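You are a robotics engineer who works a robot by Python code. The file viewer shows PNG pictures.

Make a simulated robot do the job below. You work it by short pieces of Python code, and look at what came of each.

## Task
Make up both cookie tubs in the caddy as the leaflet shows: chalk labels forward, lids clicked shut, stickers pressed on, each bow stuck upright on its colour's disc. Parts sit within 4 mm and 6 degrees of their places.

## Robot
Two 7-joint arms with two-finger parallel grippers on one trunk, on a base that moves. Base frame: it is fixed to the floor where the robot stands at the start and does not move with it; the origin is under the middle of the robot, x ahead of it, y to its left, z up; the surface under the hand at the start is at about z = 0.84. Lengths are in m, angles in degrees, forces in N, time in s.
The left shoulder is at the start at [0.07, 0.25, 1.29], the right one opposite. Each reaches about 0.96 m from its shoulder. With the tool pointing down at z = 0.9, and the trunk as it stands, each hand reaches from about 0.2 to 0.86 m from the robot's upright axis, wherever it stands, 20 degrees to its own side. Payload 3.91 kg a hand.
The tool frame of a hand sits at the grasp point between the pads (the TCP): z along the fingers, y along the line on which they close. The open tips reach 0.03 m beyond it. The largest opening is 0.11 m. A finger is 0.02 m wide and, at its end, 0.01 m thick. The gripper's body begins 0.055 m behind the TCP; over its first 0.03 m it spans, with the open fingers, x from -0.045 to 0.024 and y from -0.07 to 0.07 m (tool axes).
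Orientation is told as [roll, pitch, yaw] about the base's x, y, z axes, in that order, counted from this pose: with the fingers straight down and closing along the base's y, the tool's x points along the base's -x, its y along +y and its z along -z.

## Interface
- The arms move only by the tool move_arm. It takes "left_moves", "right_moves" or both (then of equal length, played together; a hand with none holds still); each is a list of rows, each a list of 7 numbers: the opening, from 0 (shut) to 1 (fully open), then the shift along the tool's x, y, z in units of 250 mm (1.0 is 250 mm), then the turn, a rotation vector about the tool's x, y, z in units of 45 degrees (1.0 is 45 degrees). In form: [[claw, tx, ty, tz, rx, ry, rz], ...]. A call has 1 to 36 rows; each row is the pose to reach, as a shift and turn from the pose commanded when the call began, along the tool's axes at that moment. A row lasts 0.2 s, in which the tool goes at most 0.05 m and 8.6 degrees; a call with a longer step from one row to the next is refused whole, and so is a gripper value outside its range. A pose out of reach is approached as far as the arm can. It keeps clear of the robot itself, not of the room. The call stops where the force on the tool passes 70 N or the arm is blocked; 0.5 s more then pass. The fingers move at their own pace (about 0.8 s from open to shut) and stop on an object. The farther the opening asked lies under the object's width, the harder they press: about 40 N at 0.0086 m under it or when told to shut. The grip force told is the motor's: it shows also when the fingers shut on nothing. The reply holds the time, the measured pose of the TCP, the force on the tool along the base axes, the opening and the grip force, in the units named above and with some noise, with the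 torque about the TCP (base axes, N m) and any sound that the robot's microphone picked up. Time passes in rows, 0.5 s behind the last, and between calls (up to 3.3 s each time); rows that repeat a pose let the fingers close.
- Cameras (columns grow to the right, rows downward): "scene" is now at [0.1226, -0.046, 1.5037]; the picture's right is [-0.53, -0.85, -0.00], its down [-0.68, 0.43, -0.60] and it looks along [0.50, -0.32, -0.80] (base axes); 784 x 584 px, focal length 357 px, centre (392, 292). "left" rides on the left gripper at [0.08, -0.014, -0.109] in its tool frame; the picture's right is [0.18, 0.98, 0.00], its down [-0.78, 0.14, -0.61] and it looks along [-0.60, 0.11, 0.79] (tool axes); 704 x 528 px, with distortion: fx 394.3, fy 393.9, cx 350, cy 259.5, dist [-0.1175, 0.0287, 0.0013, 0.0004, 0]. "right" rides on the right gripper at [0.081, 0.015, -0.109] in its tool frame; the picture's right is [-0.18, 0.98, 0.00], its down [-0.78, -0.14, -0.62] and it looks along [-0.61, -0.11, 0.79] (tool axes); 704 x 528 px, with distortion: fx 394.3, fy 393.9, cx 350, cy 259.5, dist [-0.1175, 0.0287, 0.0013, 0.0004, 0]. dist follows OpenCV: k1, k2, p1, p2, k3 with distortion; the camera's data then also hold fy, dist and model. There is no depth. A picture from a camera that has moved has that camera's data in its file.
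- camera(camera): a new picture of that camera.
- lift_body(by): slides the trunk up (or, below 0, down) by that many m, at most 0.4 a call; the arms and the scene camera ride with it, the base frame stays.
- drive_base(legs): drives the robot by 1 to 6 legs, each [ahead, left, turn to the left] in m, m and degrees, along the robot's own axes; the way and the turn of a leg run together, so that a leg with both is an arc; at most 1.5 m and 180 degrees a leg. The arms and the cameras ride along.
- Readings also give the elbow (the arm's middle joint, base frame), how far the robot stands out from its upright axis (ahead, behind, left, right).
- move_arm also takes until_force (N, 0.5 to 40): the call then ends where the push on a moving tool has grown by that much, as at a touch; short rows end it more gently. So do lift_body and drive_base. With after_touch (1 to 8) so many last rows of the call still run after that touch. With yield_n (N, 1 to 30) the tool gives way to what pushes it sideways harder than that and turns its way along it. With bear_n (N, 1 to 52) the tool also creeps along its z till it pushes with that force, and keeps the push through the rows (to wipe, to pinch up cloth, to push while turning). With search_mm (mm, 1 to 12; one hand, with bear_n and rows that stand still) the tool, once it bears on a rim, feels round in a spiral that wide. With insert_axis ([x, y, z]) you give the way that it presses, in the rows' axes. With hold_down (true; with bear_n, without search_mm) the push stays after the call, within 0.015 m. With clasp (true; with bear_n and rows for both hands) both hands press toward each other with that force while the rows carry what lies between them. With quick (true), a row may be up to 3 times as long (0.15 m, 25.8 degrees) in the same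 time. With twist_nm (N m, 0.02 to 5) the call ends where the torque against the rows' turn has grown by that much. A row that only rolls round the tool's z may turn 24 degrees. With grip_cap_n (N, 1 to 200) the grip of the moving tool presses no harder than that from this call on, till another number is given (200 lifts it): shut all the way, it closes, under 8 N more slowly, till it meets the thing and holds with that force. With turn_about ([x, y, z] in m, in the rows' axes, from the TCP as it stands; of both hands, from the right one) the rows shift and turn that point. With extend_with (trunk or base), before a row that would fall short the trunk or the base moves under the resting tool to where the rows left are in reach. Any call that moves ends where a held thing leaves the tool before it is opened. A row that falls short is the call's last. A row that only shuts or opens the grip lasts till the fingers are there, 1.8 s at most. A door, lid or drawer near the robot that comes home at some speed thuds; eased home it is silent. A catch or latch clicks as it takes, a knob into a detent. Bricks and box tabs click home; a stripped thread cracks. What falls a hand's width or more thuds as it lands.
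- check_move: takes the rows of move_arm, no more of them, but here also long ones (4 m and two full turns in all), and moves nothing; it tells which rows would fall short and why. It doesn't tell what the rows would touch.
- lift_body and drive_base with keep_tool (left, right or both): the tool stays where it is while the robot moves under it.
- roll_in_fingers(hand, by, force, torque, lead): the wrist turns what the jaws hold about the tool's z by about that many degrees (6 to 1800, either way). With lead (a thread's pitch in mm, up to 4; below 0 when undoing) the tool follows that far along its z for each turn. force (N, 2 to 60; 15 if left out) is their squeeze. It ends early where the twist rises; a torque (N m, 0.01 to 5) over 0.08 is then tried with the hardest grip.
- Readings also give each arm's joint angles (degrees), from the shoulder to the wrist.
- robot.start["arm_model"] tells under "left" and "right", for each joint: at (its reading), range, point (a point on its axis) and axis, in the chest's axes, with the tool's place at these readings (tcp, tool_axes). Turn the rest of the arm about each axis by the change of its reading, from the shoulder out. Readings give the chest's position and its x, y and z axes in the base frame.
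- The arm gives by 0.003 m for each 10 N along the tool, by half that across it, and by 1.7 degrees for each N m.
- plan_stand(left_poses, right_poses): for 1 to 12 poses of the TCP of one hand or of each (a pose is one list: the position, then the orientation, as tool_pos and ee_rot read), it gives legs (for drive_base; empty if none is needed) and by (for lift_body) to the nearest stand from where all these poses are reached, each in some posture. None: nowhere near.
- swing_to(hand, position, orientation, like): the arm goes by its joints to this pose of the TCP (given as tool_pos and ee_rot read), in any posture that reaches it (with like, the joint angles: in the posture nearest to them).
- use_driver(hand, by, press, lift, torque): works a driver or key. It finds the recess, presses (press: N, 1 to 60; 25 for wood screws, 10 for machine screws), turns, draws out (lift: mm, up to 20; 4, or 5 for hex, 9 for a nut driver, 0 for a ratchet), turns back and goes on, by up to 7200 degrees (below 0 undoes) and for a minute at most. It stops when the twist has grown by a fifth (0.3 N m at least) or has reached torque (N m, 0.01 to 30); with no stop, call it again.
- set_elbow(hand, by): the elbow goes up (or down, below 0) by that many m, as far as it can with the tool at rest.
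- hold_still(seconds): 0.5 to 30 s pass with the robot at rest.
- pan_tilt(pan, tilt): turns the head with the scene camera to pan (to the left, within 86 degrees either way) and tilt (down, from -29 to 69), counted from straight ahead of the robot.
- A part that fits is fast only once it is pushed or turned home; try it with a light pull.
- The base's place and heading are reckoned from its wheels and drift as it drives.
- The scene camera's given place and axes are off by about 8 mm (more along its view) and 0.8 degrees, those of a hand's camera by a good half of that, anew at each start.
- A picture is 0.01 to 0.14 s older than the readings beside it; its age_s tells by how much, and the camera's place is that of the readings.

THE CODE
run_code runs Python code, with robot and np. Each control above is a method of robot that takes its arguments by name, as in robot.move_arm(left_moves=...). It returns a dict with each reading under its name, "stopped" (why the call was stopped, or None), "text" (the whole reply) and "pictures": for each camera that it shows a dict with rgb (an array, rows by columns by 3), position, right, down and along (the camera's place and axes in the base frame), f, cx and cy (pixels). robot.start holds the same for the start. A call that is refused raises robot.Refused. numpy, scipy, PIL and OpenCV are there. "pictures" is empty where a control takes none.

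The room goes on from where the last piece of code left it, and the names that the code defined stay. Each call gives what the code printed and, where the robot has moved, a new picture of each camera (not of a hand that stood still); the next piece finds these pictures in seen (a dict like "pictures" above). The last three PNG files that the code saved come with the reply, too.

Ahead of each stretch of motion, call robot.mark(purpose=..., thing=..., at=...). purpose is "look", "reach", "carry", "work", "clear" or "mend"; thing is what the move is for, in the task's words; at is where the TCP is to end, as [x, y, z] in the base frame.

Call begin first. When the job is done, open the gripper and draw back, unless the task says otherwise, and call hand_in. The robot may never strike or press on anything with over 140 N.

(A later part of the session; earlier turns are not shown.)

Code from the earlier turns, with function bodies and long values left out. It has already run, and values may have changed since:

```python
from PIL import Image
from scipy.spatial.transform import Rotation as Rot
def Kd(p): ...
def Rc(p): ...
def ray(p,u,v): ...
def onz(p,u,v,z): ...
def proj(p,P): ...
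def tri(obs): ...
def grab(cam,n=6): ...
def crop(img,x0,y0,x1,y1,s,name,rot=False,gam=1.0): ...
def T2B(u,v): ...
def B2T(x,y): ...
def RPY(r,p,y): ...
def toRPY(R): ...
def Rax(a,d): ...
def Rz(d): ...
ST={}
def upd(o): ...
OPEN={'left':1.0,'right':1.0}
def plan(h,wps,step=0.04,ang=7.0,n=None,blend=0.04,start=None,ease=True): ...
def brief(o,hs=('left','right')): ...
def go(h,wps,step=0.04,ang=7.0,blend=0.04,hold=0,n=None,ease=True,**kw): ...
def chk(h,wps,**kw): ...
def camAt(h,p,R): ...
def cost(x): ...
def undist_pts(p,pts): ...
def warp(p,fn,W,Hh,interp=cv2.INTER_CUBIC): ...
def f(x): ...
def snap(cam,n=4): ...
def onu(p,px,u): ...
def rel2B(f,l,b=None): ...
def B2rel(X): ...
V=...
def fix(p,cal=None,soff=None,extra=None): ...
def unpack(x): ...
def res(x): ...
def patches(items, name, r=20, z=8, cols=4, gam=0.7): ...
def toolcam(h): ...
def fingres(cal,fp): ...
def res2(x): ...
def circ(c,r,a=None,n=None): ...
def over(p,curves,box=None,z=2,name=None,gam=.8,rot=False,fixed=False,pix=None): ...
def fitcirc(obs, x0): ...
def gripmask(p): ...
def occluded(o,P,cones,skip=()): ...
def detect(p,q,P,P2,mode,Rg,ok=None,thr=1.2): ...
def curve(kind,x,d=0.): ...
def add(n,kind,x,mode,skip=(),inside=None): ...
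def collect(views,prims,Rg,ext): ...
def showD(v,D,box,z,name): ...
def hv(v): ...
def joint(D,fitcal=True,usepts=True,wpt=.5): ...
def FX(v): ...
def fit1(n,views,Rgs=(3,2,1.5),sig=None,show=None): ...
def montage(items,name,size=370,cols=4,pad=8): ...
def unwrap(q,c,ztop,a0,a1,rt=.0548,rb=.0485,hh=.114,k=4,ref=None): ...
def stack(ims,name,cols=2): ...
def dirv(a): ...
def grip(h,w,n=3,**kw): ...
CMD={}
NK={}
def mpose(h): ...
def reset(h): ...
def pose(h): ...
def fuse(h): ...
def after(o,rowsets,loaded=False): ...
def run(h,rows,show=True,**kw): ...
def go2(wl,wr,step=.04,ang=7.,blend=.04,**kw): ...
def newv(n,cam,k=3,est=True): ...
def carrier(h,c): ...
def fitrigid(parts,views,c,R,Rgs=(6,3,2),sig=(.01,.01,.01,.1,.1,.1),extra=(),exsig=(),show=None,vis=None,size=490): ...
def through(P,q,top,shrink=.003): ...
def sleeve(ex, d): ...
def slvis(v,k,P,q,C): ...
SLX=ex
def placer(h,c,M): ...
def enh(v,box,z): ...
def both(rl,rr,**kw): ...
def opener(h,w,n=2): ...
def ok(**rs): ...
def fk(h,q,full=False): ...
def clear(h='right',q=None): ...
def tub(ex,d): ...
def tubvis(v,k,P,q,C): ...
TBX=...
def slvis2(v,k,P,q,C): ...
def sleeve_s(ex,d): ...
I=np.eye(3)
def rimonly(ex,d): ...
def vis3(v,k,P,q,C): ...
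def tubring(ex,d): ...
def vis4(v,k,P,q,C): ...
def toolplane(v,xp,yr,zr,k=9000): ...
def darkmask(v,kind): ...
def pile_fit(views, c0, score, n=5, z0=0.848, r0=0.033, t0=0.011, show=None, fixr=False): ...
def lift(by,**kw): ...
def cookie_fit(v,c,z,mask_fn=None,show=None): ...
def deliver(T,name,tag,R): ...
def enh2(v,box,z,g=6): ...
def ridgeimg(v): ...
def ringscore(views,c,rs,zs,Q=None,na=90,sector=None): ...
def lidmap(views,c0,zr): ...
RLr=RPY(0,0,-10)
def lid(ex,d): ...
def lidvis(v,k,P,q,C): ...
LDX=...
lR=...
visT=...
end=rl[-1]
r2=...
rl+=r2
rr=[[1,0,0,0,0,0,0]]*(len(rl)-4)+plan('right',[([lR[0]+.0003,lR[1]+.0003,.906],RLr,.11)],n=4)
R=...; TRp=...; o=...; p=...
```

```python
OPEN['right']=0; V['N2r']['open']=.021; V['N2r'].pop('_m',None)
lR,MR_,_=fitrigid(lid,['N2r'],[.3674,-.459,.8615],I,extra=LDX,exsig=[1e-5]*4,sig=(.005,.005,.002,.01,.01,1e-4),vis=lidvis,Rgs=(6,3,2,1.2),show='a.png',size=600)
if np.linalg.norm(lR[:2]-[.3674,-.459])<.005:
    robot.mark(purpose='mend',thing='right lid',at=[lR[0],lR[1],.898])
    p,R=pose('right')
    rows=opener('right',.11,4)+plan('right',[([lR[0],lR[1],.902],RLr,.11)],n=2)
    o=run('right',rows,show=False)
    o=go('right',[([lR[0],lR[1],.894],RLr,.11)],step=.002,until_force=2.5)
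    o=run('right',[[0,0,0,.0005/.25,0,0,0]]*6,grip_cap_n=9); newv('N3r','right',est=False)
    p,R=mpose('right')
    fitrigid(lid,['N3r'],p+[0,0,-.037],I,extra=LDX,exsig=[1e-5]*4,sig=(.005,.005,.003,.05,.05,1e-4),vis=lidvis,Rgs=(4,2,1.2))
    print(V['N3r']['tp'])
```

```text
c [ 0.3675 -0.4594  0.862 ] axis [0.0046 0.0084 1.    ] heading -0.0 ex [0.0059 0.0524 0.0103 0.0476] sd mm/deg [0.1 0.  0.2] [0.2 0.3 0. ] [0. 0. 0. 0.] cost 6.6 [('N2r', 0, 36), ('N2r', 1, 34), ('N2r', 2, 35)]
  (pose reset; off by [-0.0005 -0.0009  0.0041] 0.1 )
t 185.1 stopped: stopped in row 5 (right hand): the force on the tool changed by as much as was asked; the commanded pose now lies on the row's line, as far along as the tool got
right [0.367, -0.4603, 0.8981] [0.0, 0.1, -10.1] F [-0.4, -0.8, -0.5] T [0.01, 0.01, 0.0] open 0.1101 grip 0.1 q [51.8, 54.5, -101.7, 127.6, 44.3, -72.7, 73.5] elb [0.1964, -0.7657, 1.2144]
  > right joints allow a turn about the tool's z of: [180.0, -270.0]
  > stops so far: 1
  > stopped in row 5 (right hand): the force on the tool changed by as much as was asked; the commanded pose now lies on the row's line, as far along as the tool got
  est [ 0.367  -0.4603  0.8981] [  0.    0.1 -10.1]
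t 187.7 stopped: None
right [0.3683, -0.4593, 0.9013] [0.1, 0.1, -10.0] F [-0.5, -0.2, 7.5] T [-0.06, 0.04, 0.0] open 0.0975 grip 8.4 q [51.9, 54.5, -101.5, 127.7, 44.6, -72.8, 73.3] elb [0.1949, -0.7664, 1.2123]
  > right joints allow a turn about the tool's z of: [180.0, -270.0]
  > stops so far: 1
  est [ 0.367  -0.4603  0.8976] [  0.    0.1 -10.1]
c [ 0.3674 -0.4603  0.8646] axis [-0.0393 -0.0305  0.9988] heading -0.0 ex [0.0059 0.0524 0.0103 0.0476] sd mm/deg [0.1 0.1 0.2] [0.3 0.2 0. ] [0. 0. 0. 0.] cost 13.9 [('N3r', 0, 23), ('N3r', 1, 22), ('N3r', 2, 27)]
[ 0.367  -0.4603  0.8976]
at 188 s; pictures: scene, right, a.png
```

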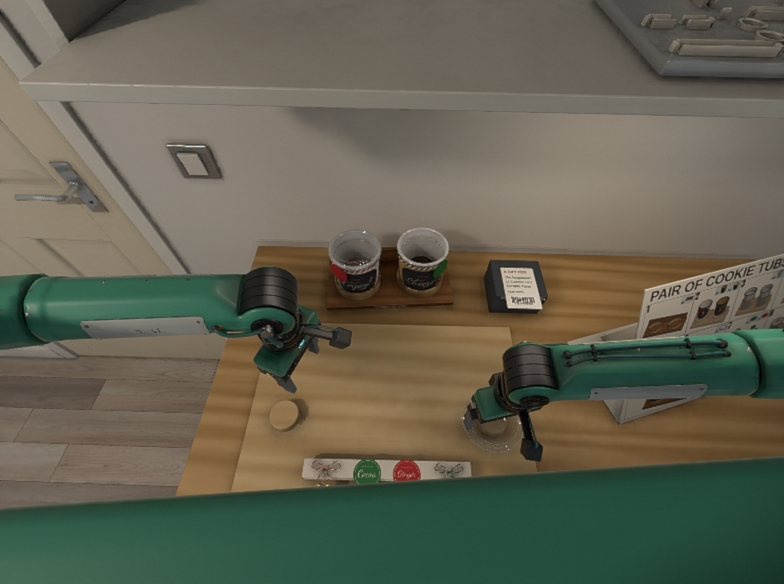

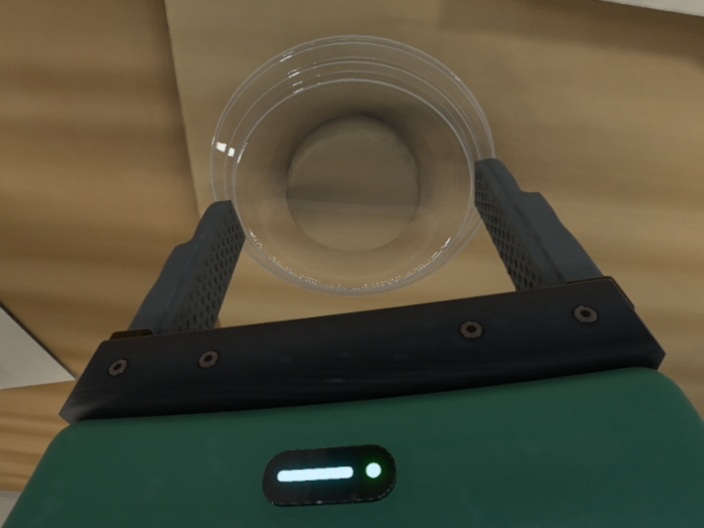

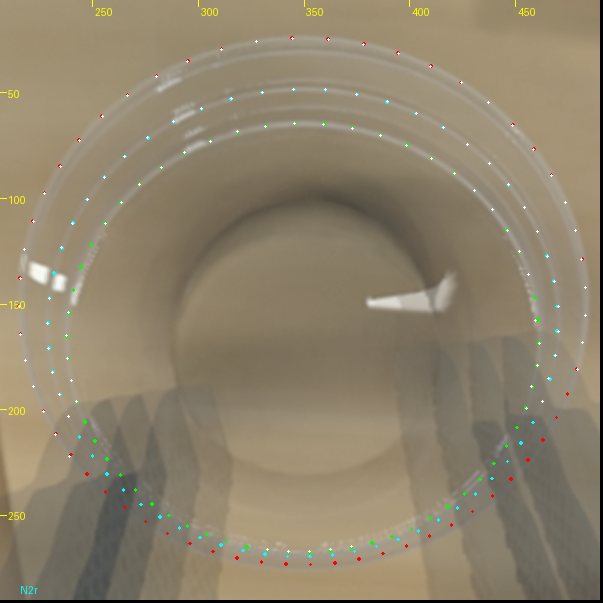

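```python
robot.mark(purpose='carry',thing='right lid',at=[.743,-.4776,1.016])
o=run('right',[[0,0,0,-z/.25,0,0,0] for z in(.001,.002,.003,.0045,.0065,.009,.013,.018)]); newv('N4r','right',4); p,R=pose('right')
if o['right_opening']>.095:
    lc,lM,_=fitrigid(lid,['N4r'],p+[0,0,-.0385],I,extra=LDX,exsig=[1e-5]*4,sig=(.005,.005,.003,.05,.05,1e-4),vis=lidvis,Rgs=(3,2,1.2),show='a.png',size=700)
    print('lid in tool',R.T@(lc-p),R.T@lM[:,2]); LIDT=(R.T@(lc-p),R.T@lM)
```

```text
t 189.6 stopped: None
right [0.367, -0.4595, 0.9149] [0.1, 0.2, -10.0] F [-0.5, 0.0, -0.7] T [0.0, 0.0, 0.02] open 0.0974 grip 7.6 q [52.9, 55.3, -100.7, 129.7, 46.0, -74.3, 73.4] elb [0.1957, -0.7666, 1.2199]
  > right joints allow a turn about the tool's z of: [180.0, -270.0]
  > stops so far: 1
  est [ 0.367  -0.4599  0.9152] [  0.    0.2 -10.1]
c [ 0.3672 -0.4598  0.8773] axis [-0.0144  0.0087  0.9999] heading 0.0 ex [0.0059 0.0524 0.0103 0.0476] sd mm/deg [0.1 0.1 0.2] [0.2 0.2 0. ] [0. 0. 0. 0.] cost 8.6 [('N4r', 0, 47), ('N4r', 1, 26), ('N4r', 2, 33)]
lid in tool [-0.0002  0.0001  0.038 ] [ 0.0183  0.007  -0.9998]
at 190 s; pictures: scene, right, a.png
```

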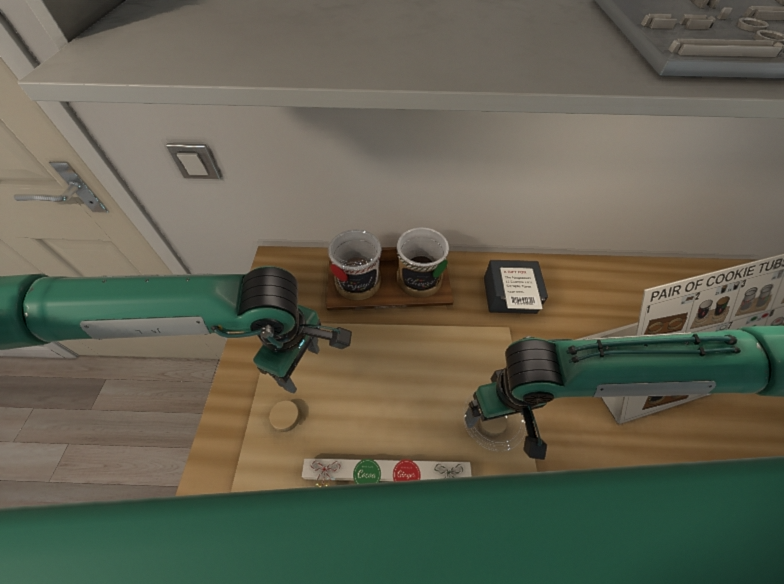

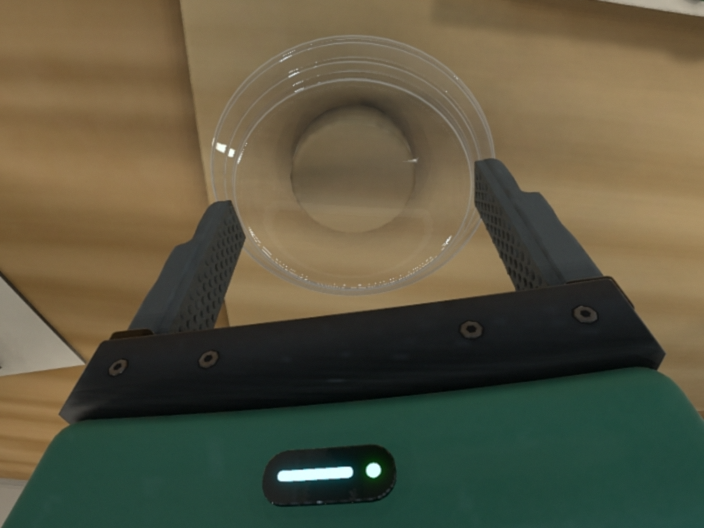

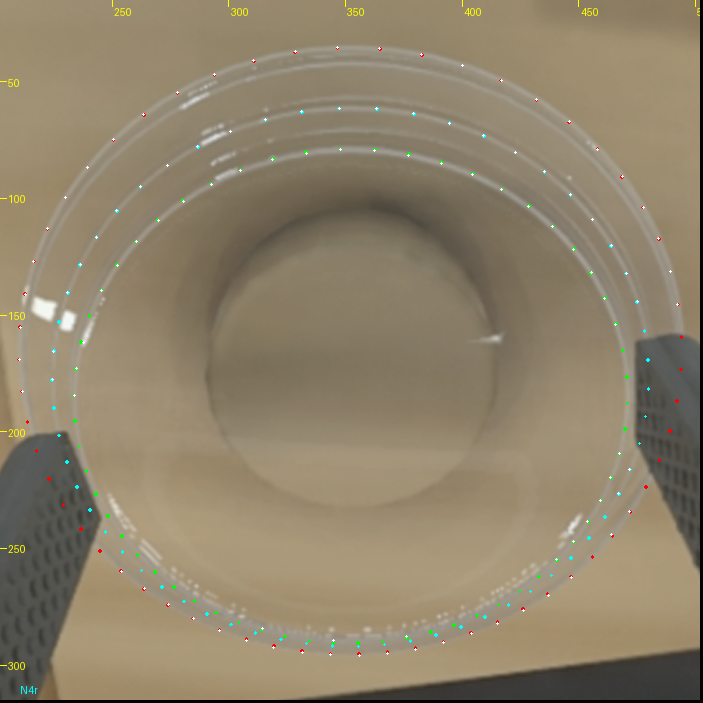

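```python
import inspect
R0=CMD['right'][1]; off=CMD['right'][0]-lc
print(off, TRp)
tgt=np.array([0.743,-0.4776,0.992])+off
wps=[(CMD['right'][0]+[0.002,0,0.035],None,None),(np.array([0.58,-0.470,1.005])+off,None,None),(tgt+[0,0,0.014],None,None),(tgt,None,None)]
rows=plan('right',wps,step=0.028,blend=0.04)
if ok(right=rows):
    robot.mark(purpose='carry',thing='right lid',at=[float(x) for x in tgt])
    o=run('right',rows)
    print(clear('right'))
    p=newv('P0r','right'); s=newv('P0s','scene')
```

```text
[-0.0002 -0.0001  0.038 ] [ 0.743  -0.4776  0.    ]
{'right': 18} every row is in reach
  (pose reset; off by [0.0009 0.     0.0008] 10.1 )
t 194.4 stopped: None
right [0.7437, -0.4777, 1.0308] [0.1, -0.2, -10.1] F [0.1, 0.1, -0.1] T [-0.01, -0.06, 0.0] open 0.0974 grip 7.1 q [73.8, 22.8, -85.9, 73.7, 76.0, -83.5, 41.8] elb [0.4158, -0.6526, 1.2684]
  > right joints allow a turn about the tool's z of: [130.0, -210.0]
  > stops so far: 1
  est [ 0.7437 -0.4777  1.0308] [  0.1   0.1 -10.1]
(np.float64(0.177), np.float64(0.118))
at 194 s; pictures: scene, right
```

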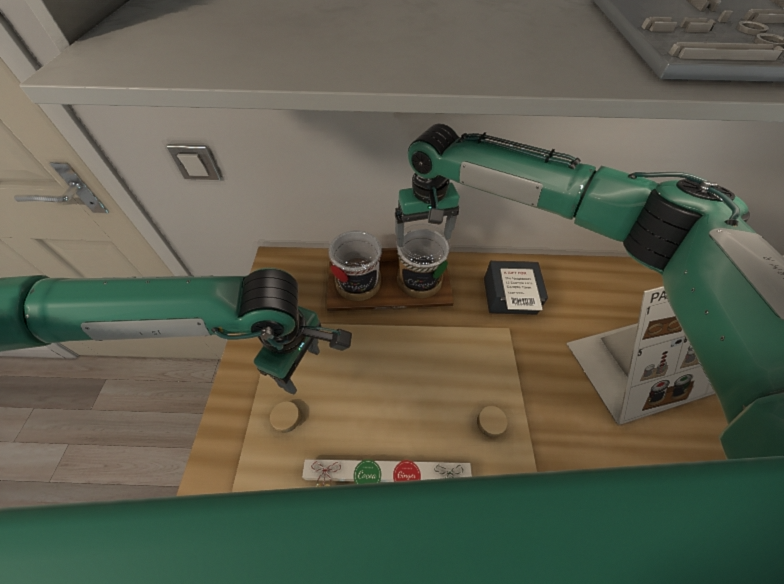

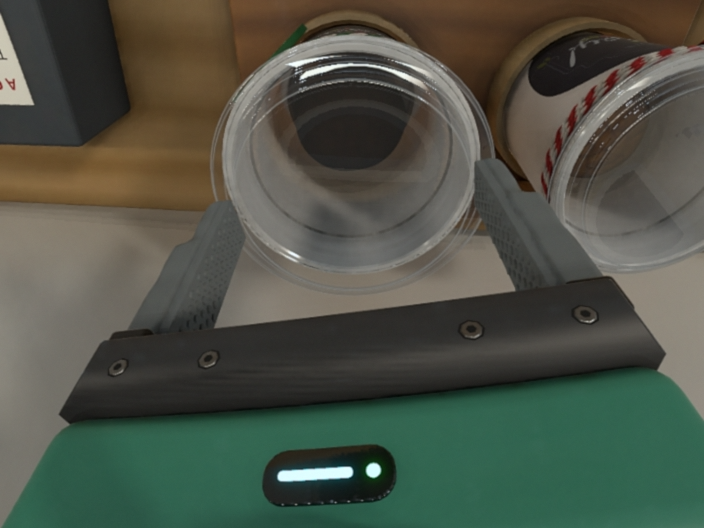

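```python
Rold=R0.copy(); R0=np.diag([-1.,1,-1])
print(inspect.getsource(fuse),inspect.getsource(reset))
print(CMD['left'],mpose('left'))
CMD['right']=(tgt.copy(),Rold.copy())
CMD['left']=(np.array([0.5607,-0.1503,1.0006]),np.array([[-0.7104,-0.7038,-0.0022],[-0.7038,0.7104,-0.0022],[0.0031,0,-1.]]))
CMD['left']=(CMD['left'][0],Rot.from_matrix(CMD['left'][1]).as_matrix())
fuse('right'); fuse('left')
print(CMD['right'][0],toRPY(CMD['right'][1]),CMD['left'][0],toRPY(CMD['left'][1]))
p=newv('P0r','right')
tc,tM,tex=fitrigid(tub,['P0r'],TRp+[0,0,.981],I,extra=TBX,exsig=[1e-5]*7,sig=(.01,.01,.001,.002,.002,1e-4),vis=visT,Rgs=(5,3,2),show='a.png',size=900)
lc=CMD['right'][0]-off
lc2,lM2,_=fitrigid(lid,['P0r'],lc,I,extra=LDX,exsig=[1e-5]*len(LDX),sig=(.003,.001,.003,.02,.02,1e-4),vis=lidvis,Rgs=(4,3,2),show='b.png',size=900)
print(lc)
```

```text
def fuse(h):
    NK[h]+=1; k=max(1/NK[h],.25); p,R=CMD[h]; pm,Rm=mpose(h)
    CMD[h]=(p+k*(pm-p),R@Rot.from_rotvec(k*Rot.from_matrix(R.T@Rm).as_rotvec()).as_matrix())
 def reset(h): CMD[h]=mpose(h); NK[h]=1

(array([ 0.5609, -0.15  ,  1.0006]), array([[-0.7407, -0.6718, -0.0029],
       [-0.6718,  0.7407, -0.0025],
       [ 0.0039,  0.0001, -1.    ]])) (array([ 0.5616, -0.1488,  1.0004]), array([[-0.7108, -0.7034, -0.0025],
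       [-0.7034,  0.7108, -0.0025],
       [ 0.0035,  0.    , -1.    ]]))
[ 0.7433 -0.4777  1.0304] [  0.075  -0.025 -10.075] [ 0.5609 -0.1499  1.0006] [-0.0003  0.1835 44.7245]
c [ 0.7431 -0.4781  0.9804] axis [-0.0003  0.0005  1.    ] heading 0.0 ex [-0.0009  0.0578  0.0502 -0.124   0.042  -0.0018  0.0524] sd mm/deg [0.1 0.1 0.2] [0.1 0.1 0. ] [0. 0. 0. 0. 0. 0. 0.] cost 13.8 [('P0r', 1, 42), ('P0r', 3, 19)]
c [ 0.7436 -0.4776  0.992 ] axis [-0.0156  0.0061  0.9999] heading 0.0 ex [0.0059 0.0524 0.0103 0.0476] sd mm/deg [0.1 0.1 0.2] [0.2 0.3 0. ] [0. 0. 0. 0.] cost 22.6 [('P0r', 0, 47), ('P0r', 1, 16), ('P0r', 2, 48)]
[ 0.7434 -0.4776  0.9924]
at 194 s; pictures: a.png, b.png
```

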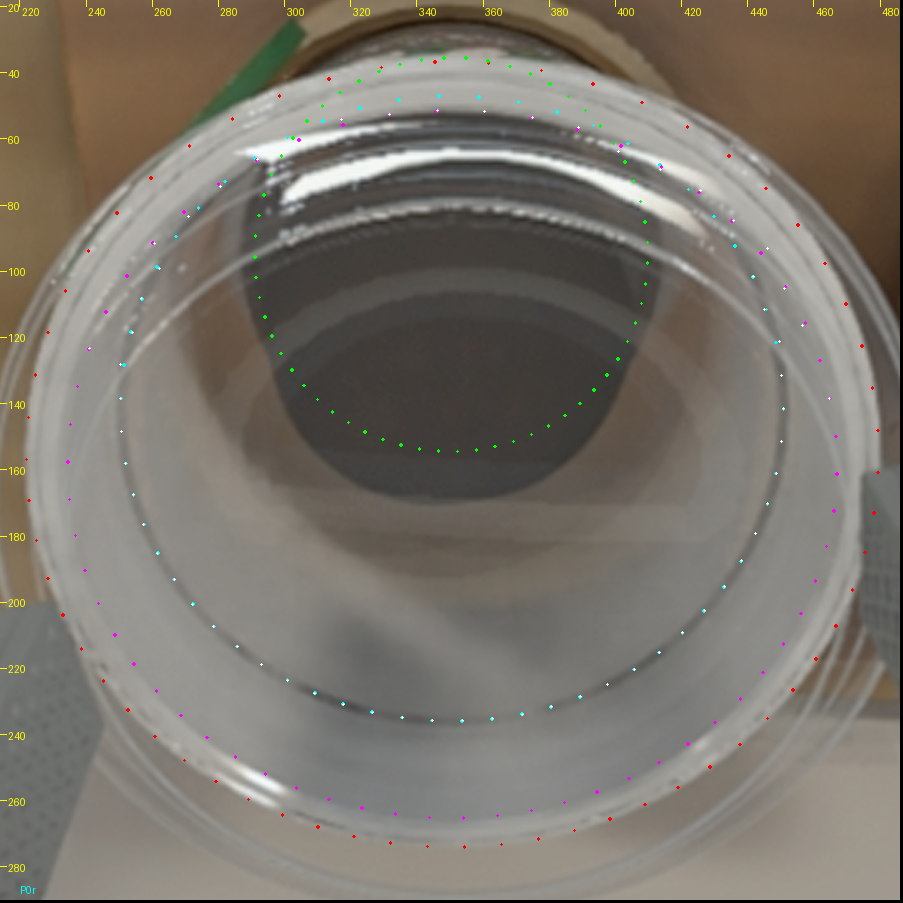

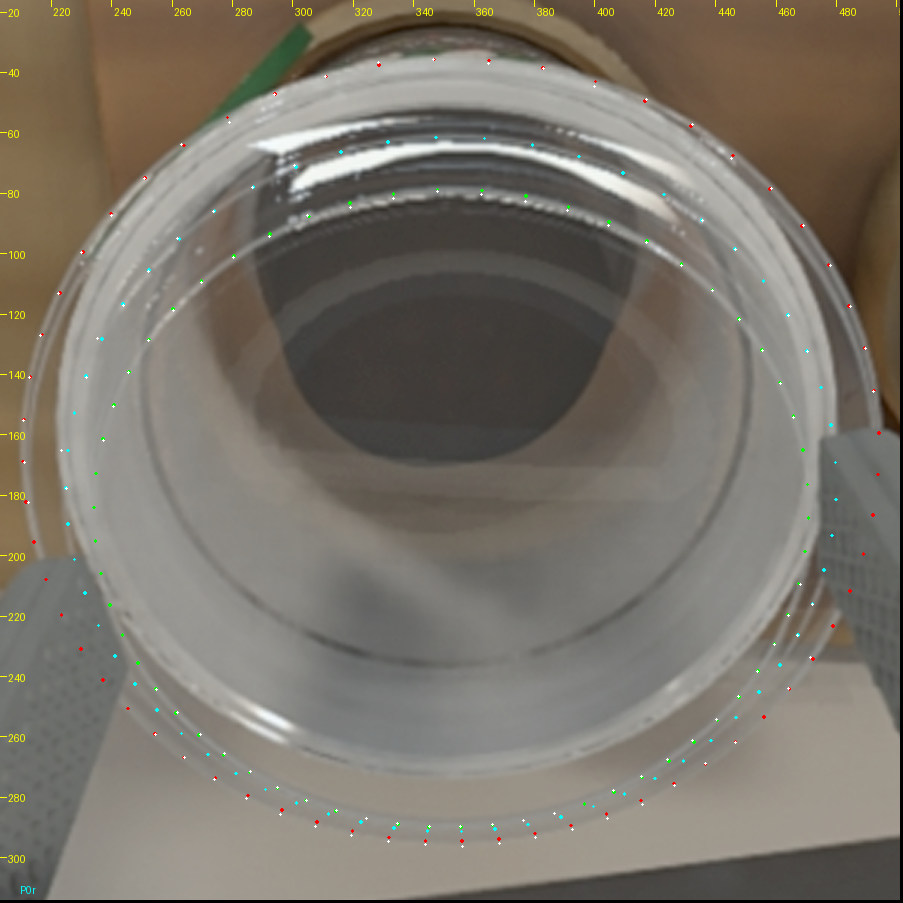

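```python
p0=CMD['right'][0]; xy=p0[:2]+(tc[:2]-lc2[:2])
robot.mark(purpose='work',thing='press right lid shut',at=[float(xy[0]),float(xy[1]),1.015])
o=go('right',[([*xy,1.026],None,None),([*xy,1.008],None,None)],step=.003,blend=.002,ease=False,until_force=4)
print(o['text'])
```

```text
(pose reset; off by [0.0018 0.0009 0.0115] 0.3 )
t 196.2 stopped: stopped in row 7 (right hand): the held thing left the tool; the commanded pose is now the measured one
right [0.7446, -0.4773, 1.0195] [-0.2, -0.1, -9.9] F [-0.2, 1.8, 1.6] T [0.04, 0.01, -0.02] open 0.0873 grip 1.3 q [72.9, 22.3, -86.0, 72.7, 75.3, -82.8, 41.3] elb [0.4152, -0.6515, 1.2628]
  > right joints allow a turn about the tool's z of: [130.0, -210.0]
  > heard: snap
  > stops so far: 1
  > stopped in row 7 (right hand): the held thing left the tool; the commanded pose is now the measured one
  est [ 0.7446 -0.4773  1.0195] [-0.2 -0.1 -9.9]
clock: 196.2
left_tool_pos: [0.5615, -0.1485, 1.0003]
left_ee_rot: [0.0, 0.2, 44.7]
left_force: [0.5, 0.3, 0.7]
left_torque: [-0.02, -0.03, 0.0]
left_opening: 0.0701
left_grasp_force: 0.0
left_joint angles: [66.7, 41.7, -96.1, 125.1, -116.9, 82.6, -29.8]
left_elbow: [0.6381, 0.2102, 1.248]
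right_tool_pos: [0.7446, -0.4773, 1.0195]
right_ee_rot: [-0.2, -0.1, -9.9]
right_force: [-0.2, 1.8, 1.6]
right_torque: [0.04, 0.01, -0.02]
right_opening: 0.0873
right_grasp_force: 1.3
right_joint angles: [72.9, 22.3, -86.0, 72.7, 75.3, -82.8, 41.3]
right_elbow: [0.4152, -0.6515, 1.2628]
right joints allow a turn about the tool's z of: [130.0, -210.0]
trunk travel left (down, up): [-0.807, 0.133]
robot x, y, heading: [0.1392, -0.1441, -19.1]
stands out: [0.738, 0.29, 0.574, 0.459]
chest position: [0.1408, -0.1462, 1.3725]
chest axes: [[0.9431, -0.3325, -0.0039], [0.3325, 0.9431, -0.0006], [0.0038, -0.0007, 1.0]]
head pan, tilt: [-3.1, 54.0]
heard: snap
stops so far: 1
stopped in row 7 (right hand): the held thing left the tool; the commanded pose is now the measured one
at 197 s; pictures: scene, right
```

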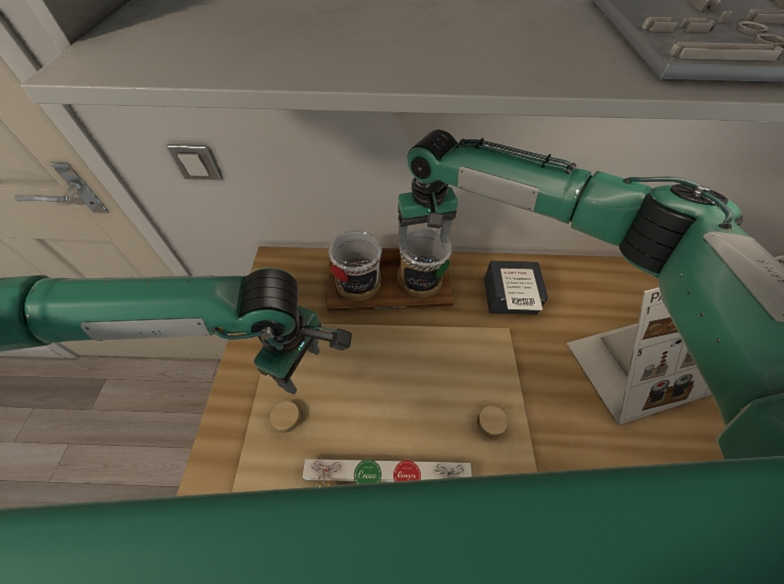

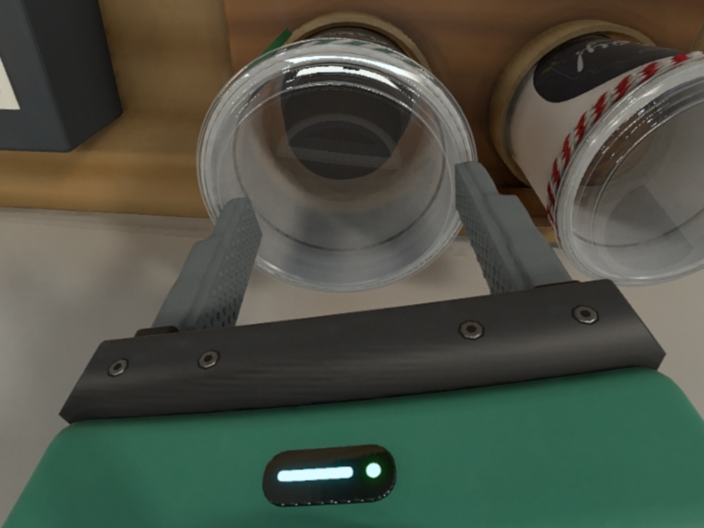

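```python
p=newv('P1r','right'); s=newv('P1s','scene')
o=robot.hold_still(seconds=0.5) if False else None
lc2,lM2,_=fitrigid(lid,['P1r'],[0.743,-0.481,0.978],I,extra=LDX,exsig=[1e-5]*len(LDX),sig=(.01,.01,.005,.05,.05,1e-4),vis=lidvis,Rgs=(8,5,3,2),show='b.png',size=900)
over(p,[],box=(150,0,704,330),z=2.2,name='a.png')
over(s,[],box=(310,200,470,320),z=6,name='c.png')
```

```text
c [ 0.7434 -0.4828  0.9748] axis [-0.014  -0.007   0.9999] heading -0.0 ex [0.0059 0.0524 0.0103 0.0476] sd mm/deg [0.1 0.1 0.3] [0.5 0.3 0. ] [0. 0. 0. 0.] cost 33.6 [('P1r', 0, 12), ('P1r', 1, 7), ('P1r', 2, 26)]
at 202 s; pictures: b.png, a.png, c.png
```

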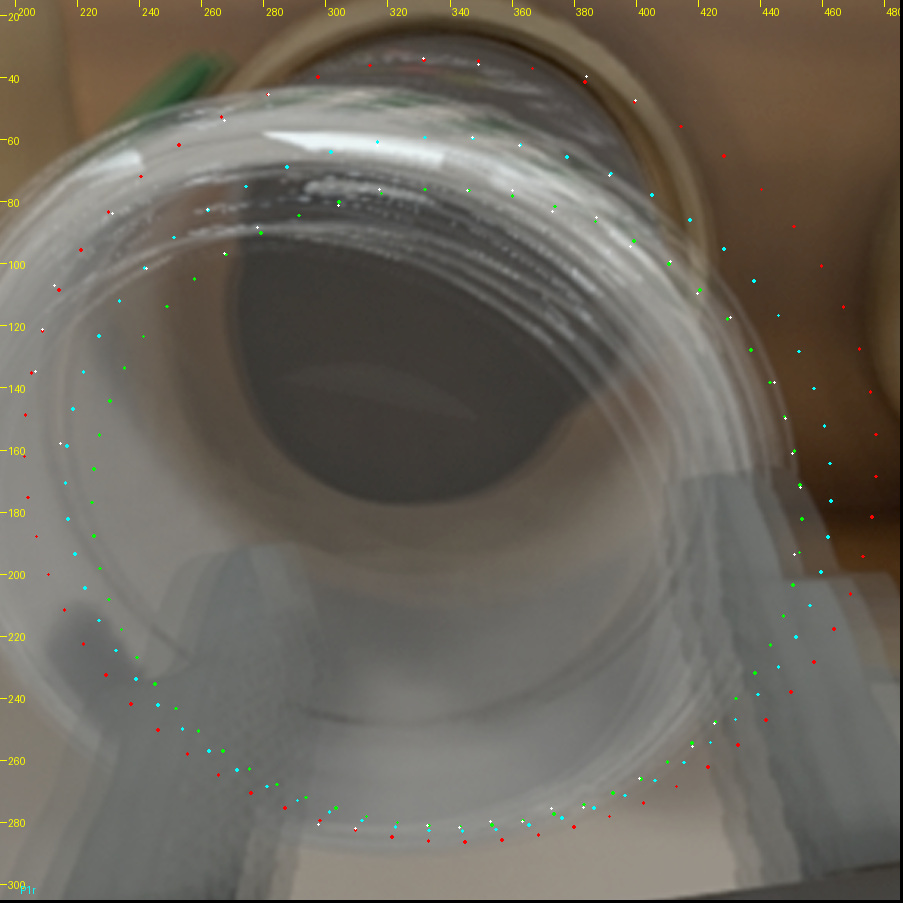

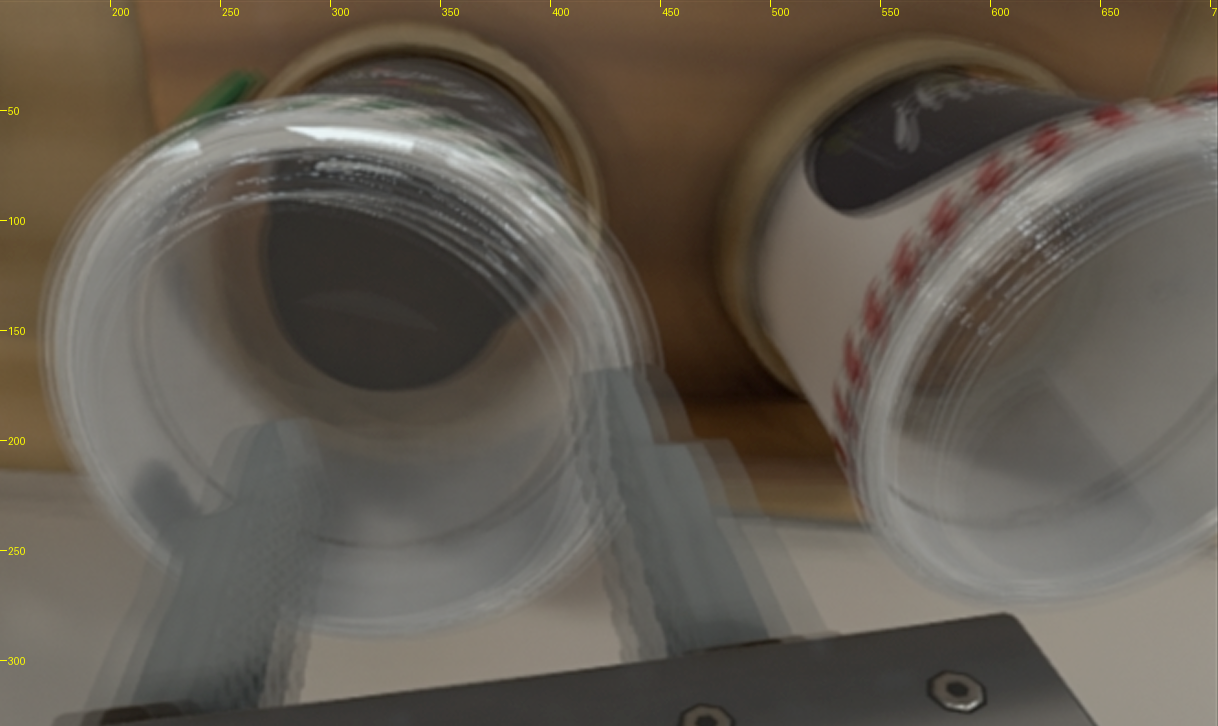

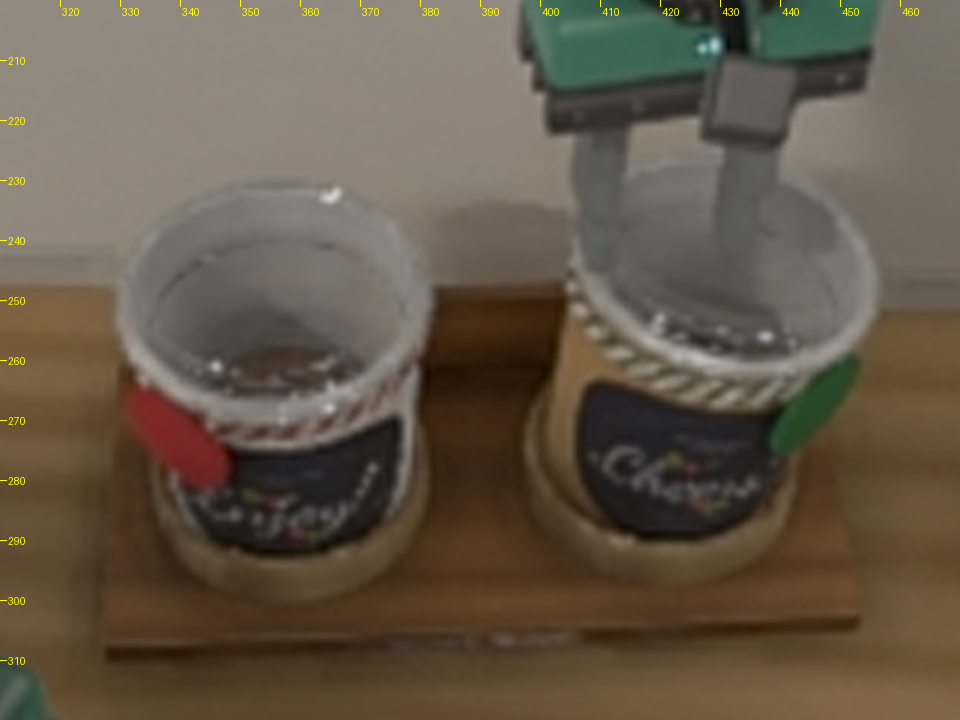

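```python
w0=float(ST['right_opening']); print(w0,ST['right_force'],ST['right_tool_pos'],ST['clock'])
w0=min(w0,0.062)
robot.mark(purpose='mend',thing='let the right tub settle upright',at=[float(x) for x in CMD['right'][0]])
rows=[[float(w/0.11),0,0,0,0,0,0] for w in np.linspace(w0+0.002,0.11,8)]
o=run('right',rows+[rows[-1]])
p=newv('P2r','right'); s=newv('P2s','scene')
over(p,[],box=(150,0,704,330),z=2.2,name='a.png')
over(s,[],box=(310,200,470,320),z=6,name='c.png')
```

```text
0.0873 [-0.2, 1.8, 1.6] [0.7446, -0.4773, 1.0195] 196.2
  (pose reset; off by [0.0013 0.0054 0.0107] 2.3 )
t 206.1 stopped: None
right [0.7459, -0.4719, 1.0302] [2.0, -0.8, -9.6] F [-0.8, 0.0, 0.2] T [0.0, -0.02, 0.03] open 0.1098 grip 0.1 q [72.8, 22.7, -84.3, 73.5, 75.9, -82.5, 40.8] elb [0.4141, -0.6532, 1.2626]
  > right joints allow a turn about the tool's z of: [130.0, -210.0]
  > stops so far: 1
  est [ 0.7459 -0.4719  1.0302] [ 2.  -0.8 -9.6]
at 206 s; pictures: scene, right, a.png, c.png
```

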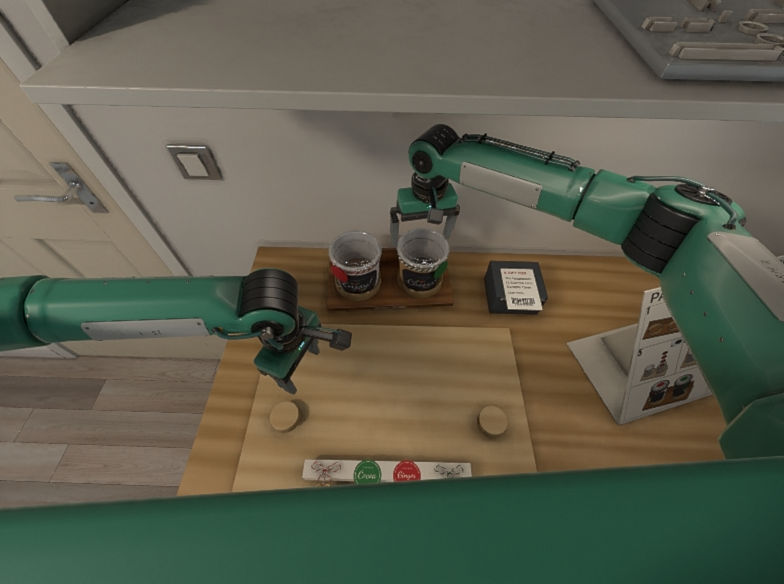

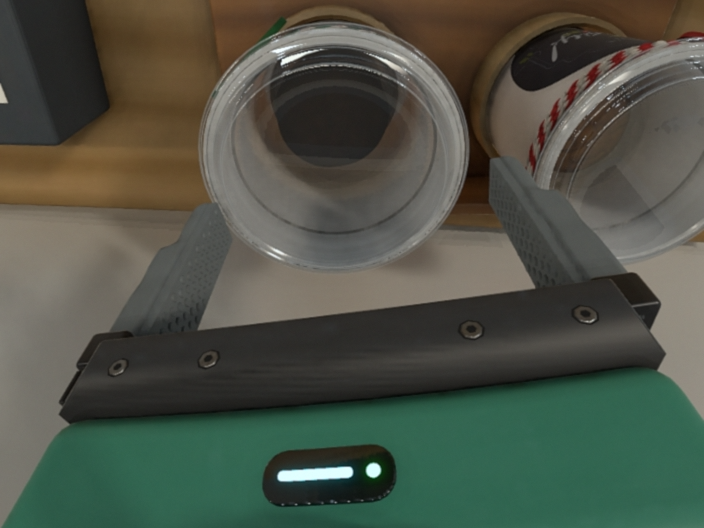

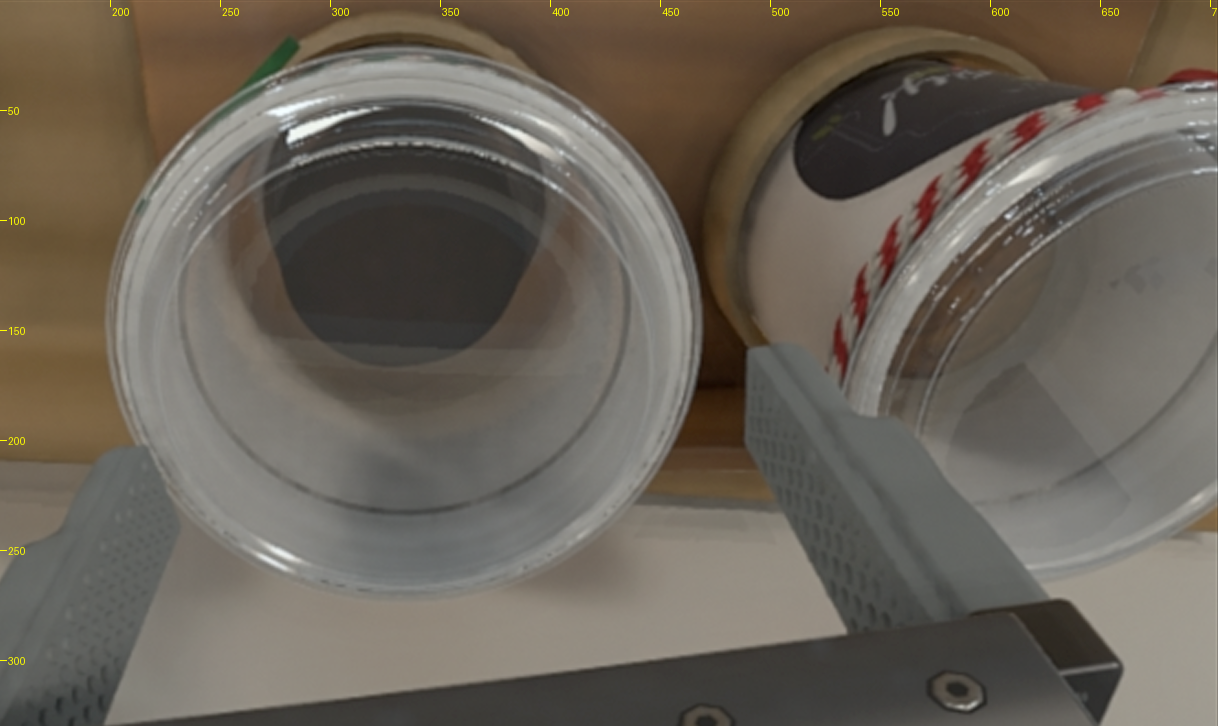

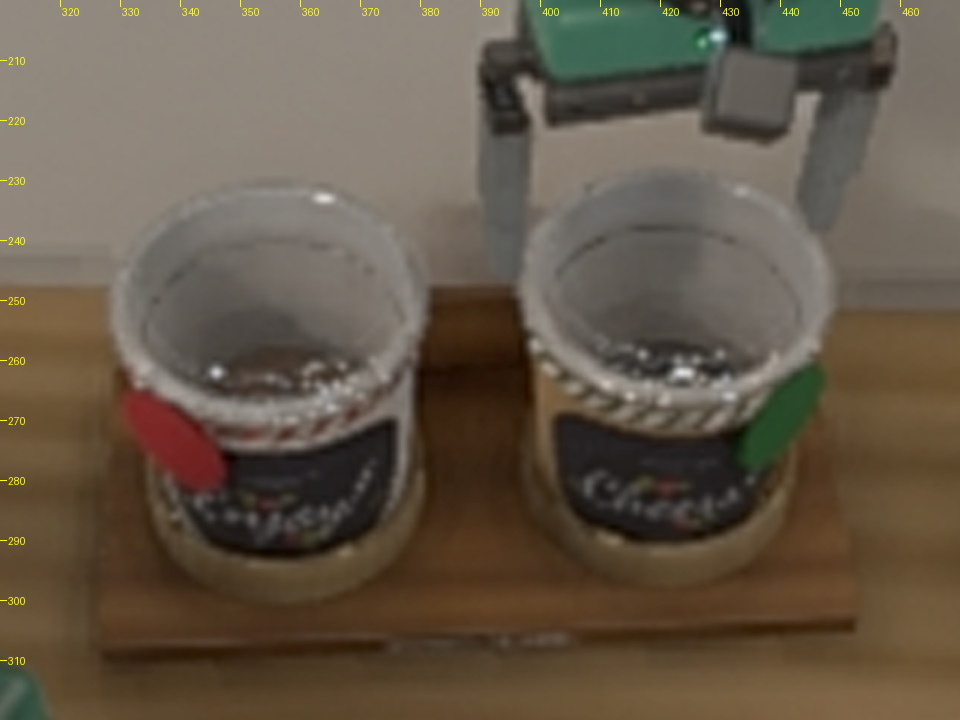

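```python
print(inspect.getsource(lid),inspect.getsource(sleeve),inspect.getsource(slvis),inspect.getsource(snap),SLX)
lc2,lM2,_=fitrigid(lid,['P2r'],[0.743,-0.478,0.978],I,extra=LDX,exsig=[1e-5]*len(LDX),sig=(.01,.01,.005,.05,.05,1e-4),vis=lidvis,Rgs=(6,3,2),show='b.png',size=800)
tc,tM,tex=fitrigid(tub,['P2r'],TRp+[0,0,.981],I,extra=TBX,exsig=[1e-5]*7,sig=(.01,.01,.003,.02,.02,1e-4),vis=visT,Rgs=(5,3,2))
a=over(V['N1s'],[],box=(310,200,470,320),z=5); b=over(V['P2s'],[],box=(310,200,470,320),z=5)
im=Image.new('RGB',(1600,600)); im.paste(a,(0,0)); im.paste(b,(800,0)); im.save('a.png')
```

```text
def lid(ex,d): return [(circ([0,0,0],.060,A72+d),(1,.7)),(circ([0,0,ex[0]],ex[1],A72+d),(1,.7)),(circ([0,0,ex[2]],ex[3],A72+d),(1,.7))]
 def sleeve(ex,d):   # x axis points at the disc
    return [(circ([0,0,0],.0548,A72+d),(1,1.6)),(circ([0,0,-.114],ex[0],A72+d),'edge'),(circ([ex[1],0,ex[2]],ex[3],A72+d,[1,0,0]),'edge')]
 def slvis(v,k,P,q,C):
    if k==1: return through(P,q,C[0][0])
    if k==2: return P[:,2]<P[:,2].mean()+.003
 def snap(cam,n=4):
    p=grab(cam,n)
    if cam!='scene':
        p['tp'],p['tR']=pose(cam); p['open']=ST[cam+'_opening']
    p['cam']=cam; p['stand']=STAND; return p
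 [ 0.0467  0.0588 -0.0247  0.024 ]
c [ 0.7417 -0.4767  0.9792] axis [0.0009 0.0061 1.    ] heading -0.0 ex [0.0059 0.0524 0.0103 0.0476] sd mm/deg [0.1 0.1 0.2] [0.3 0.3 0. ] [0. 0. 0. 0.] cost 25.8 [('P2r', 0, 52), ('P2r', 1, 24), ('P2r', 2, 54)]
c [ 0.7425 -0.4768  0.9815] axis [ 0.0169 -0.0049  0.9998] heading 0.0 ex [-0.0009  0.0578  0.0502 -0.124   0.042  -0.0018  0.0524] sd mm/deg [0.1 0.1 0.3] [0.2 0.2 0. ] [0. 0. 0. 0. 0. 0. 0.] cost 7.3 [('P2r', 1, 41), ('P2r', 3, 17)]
at 206 s; pictures: b.png, a.png
```

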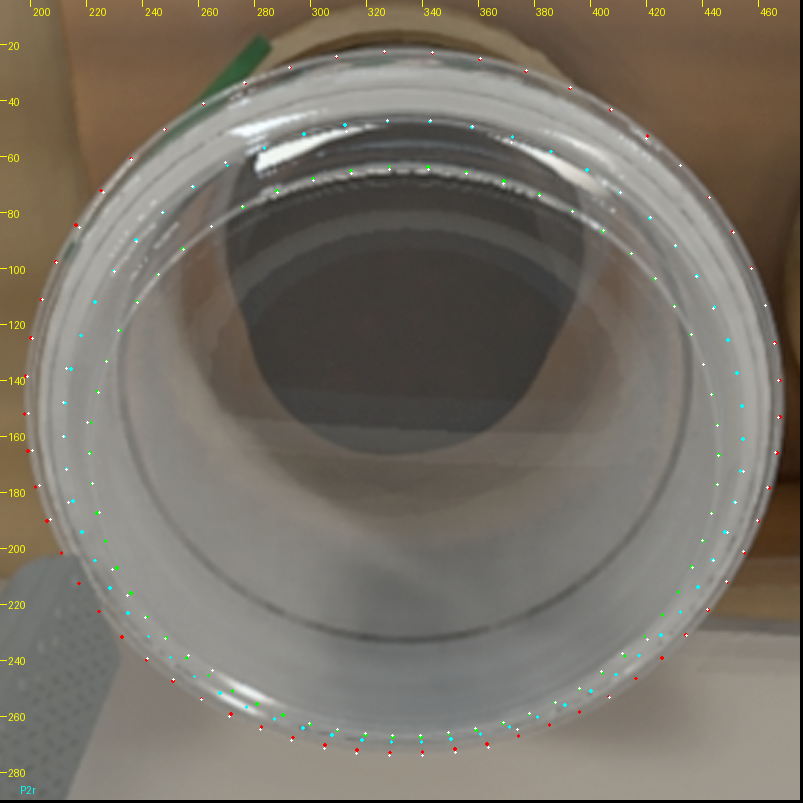

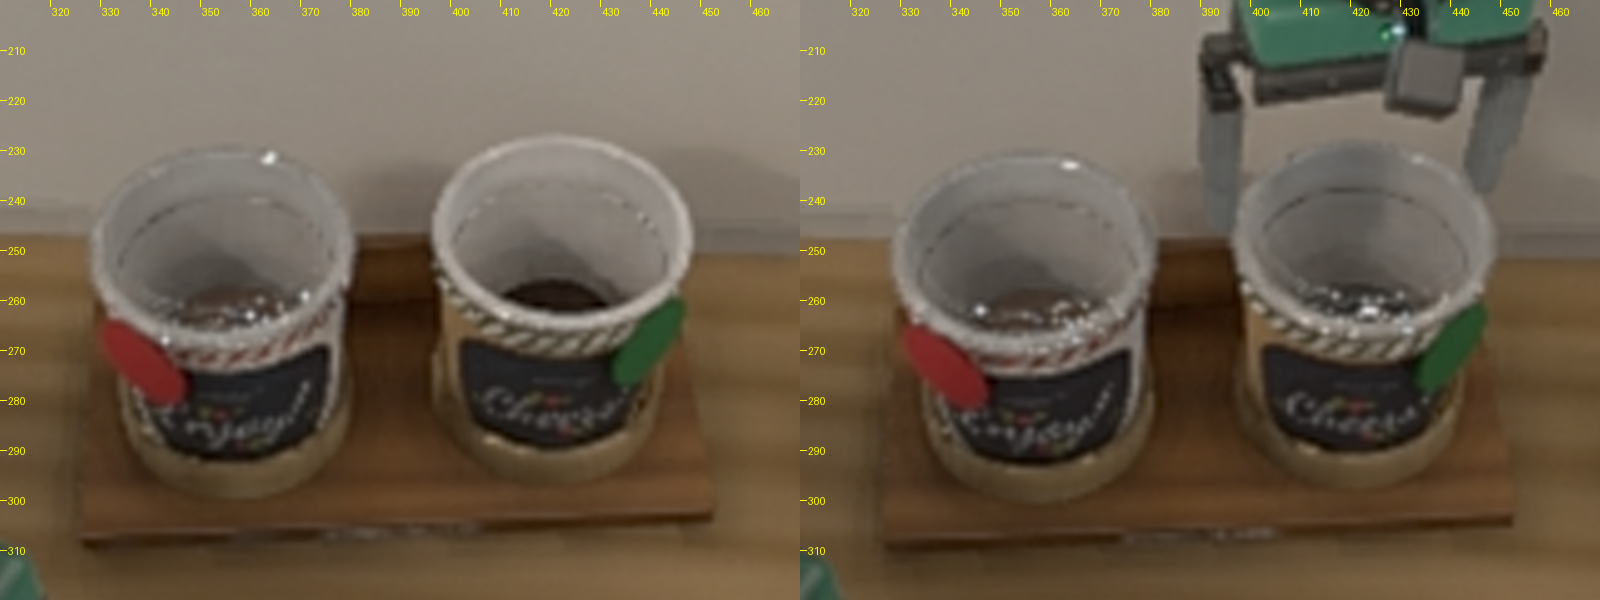

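```python
for v in ('M4l','M5l','M6l'):
    print(v,V[v]['tp'],V[v]['open'])
    try:
        a1,_,_=fitrigid(lid,[v],[0.7945,-0.332,0.979],I,extra=LDX,exsig=[1e-5]*len(LDX),sig=(.01,.01,.005,.003,.003,1e-4),vis=lidvis,Rgs=(6,3,2))
        a2,_,_=fitrigid(tub,[v],[0.7945,-0.332,0.981],I,extra=TBX,exsig=[1e-5]*7,sig=(.01,.01,.003,.003,.003,1e-4),vis=visT,Rgs=(5,3,2))
        print('  diff',a1-a2)
    except Exception as e: print(e)
for v in ('P2r',):
    a1,_,_=fitrigid(lid,[v],[0.743,-0.478,0.979],I,extra=LDX,exsig=[1e-5]*len(LDX),sig=(.01,.01,.005,.003,.003,1e-4),vis=lidvis,Rgs=(6,3,2))
    a2,_,_=fitrigid(tub,[v],[0.743,-0.478,0.981],I,extra=TBX,exsig=[1e-5]*7,sig=(.01,.01,.003,.003,.003,1e-4),vis=visT,Rgs=(5,3,2))
    print('  diff',a1-a2)
over(V['M6l'],[],box=(150,0,550,330),z=2.2,name='a.png')
```

```text
M4l [ 0.7951 -0.331   1.0304] 0.0977
c [ 0.7957 -0.3321  0.9766] axis [0.0008 0.0015 1.    ] heading -0.0 ex [0.0059 0.0524 0.0103 0.0476] sd mm/deg [0.1 0.1 0.2] [0.2 0.1 0. ] [0. 0. 0. 0.] cost 44.2 [('M4l', 0, 35), ('M4l', 1, 26), ('M4l', 2, 41)]
c [ 0.795  -0.3323  0.9802] axis [-0.0023 -0.0006  1.    ] heading -0.0 ex [-0.0009  0.0578  0.0502 -0.124   0.042  -0.0018  0.0524] sd mm/deg [0.1 0.1 0.3] [0.1 0.1 0. ] [0. 0. 0. 0. 0. 0. 0.] cost 15.1 [('M4l', 1, 41), ('M4l', 3, 23)]
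  diff [ 0.0007  0.0002 -0.0036]
M5l [ 0.7938 -0.3336  1.0161] 0.0976
c [ 0.7943 -0.334   0.9769] axis [0.     0.0028 1.    ] heading -0.0 ex [0.0059 0.0524 0.0103 0.0476] sd mm/deg [0.1 0.1 0.2] [0.1 0.1 0. ] [0. 0. 0. 0.] cost 14.7 [('M5l', 0, 42), ('M5l', 1, 26), ('M5l', 2, 51)]
c [ 0.7943 -0.3338  0.9793] axis [-0.0032  0.0018  1.    ] heading 0.0 ex [-0.0009  0.0578  0.0502 -0.124   0.042  -0.0018  0.0524] sd mm/deg [0.1 0.1 0.2] [0.1 0.1 0. ] [0. 0. 0. 0. 0. 0. 0.] cost 15.5 [('M5l', 1, 40), ('M5l', 3, 20)]
  diff [-0.     -0.0002 -0.0024]
M6l [ 0.7945 -0.3325  1.0205] 0.0976
c [ 0.7948 -0.3323  0.9828] axis [0.0005 0.002  1.    ] heading -0.0 ex [0.0059 0.0524 0.0103 0.0476] sd mm/deg [0.1 0.1 0.2] [0.1 0.1 0. ] [0. 0. 0. 0.] cost 14.4 [('M6l', 0, 43), ('M6l', 1, 26), ('M6l', 2, 51)]
c [ 0.7947 -0.332   0.9852] axis [-0.0025  0.0016  1.    ] heading 0.0 ex [-0.0009  0.0578  0.0502 -0.124   0.042  -0.0018  0.0524] sd mm/deg [0.1 0.1 0.3] [0.1 0.1 0. ] [0. 0. 0. 0. 0. 0. 0.] cost 18.1 [('M6l', 1, 40), ('M6l', 3, 22)]
  diff [ 0.0001 -0.0003 -0.0024]
c [ 0.7417 -0.4766  0.9791] axis [-0.0002  0.0013  1.    ] heading 0.0 ex [0.0059 0.0524 0.0103 0.0476] sd mm/deg [0.1 0.1 0.2] [0.1 0.1 0. ] [0. 0. 0. 0.] cost 24.9 [('P2r', 0, 51), ('P2r', 1, 24), ('P2r', 2, 54)]
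c [ 0.7425 -0.4768  0.9807] axis [ 0.0047 -0.0005  1.    ] heading 0.0 ex [-0.0009  0.0578  0.0502 -0.124   0.042  -0.0018  0.0524] sd mm/deg [0.1 0.1 0.3] [0.1 0.1 0. ] [0. 0. 0. 0. 0. 0. 0.] cost 11.3 [('P2r', 1, 41), ('P2r', 3, 17)]
  diff [-0.0008  0.0002 -0.0016]
at 206 s; pictures: a.png
```

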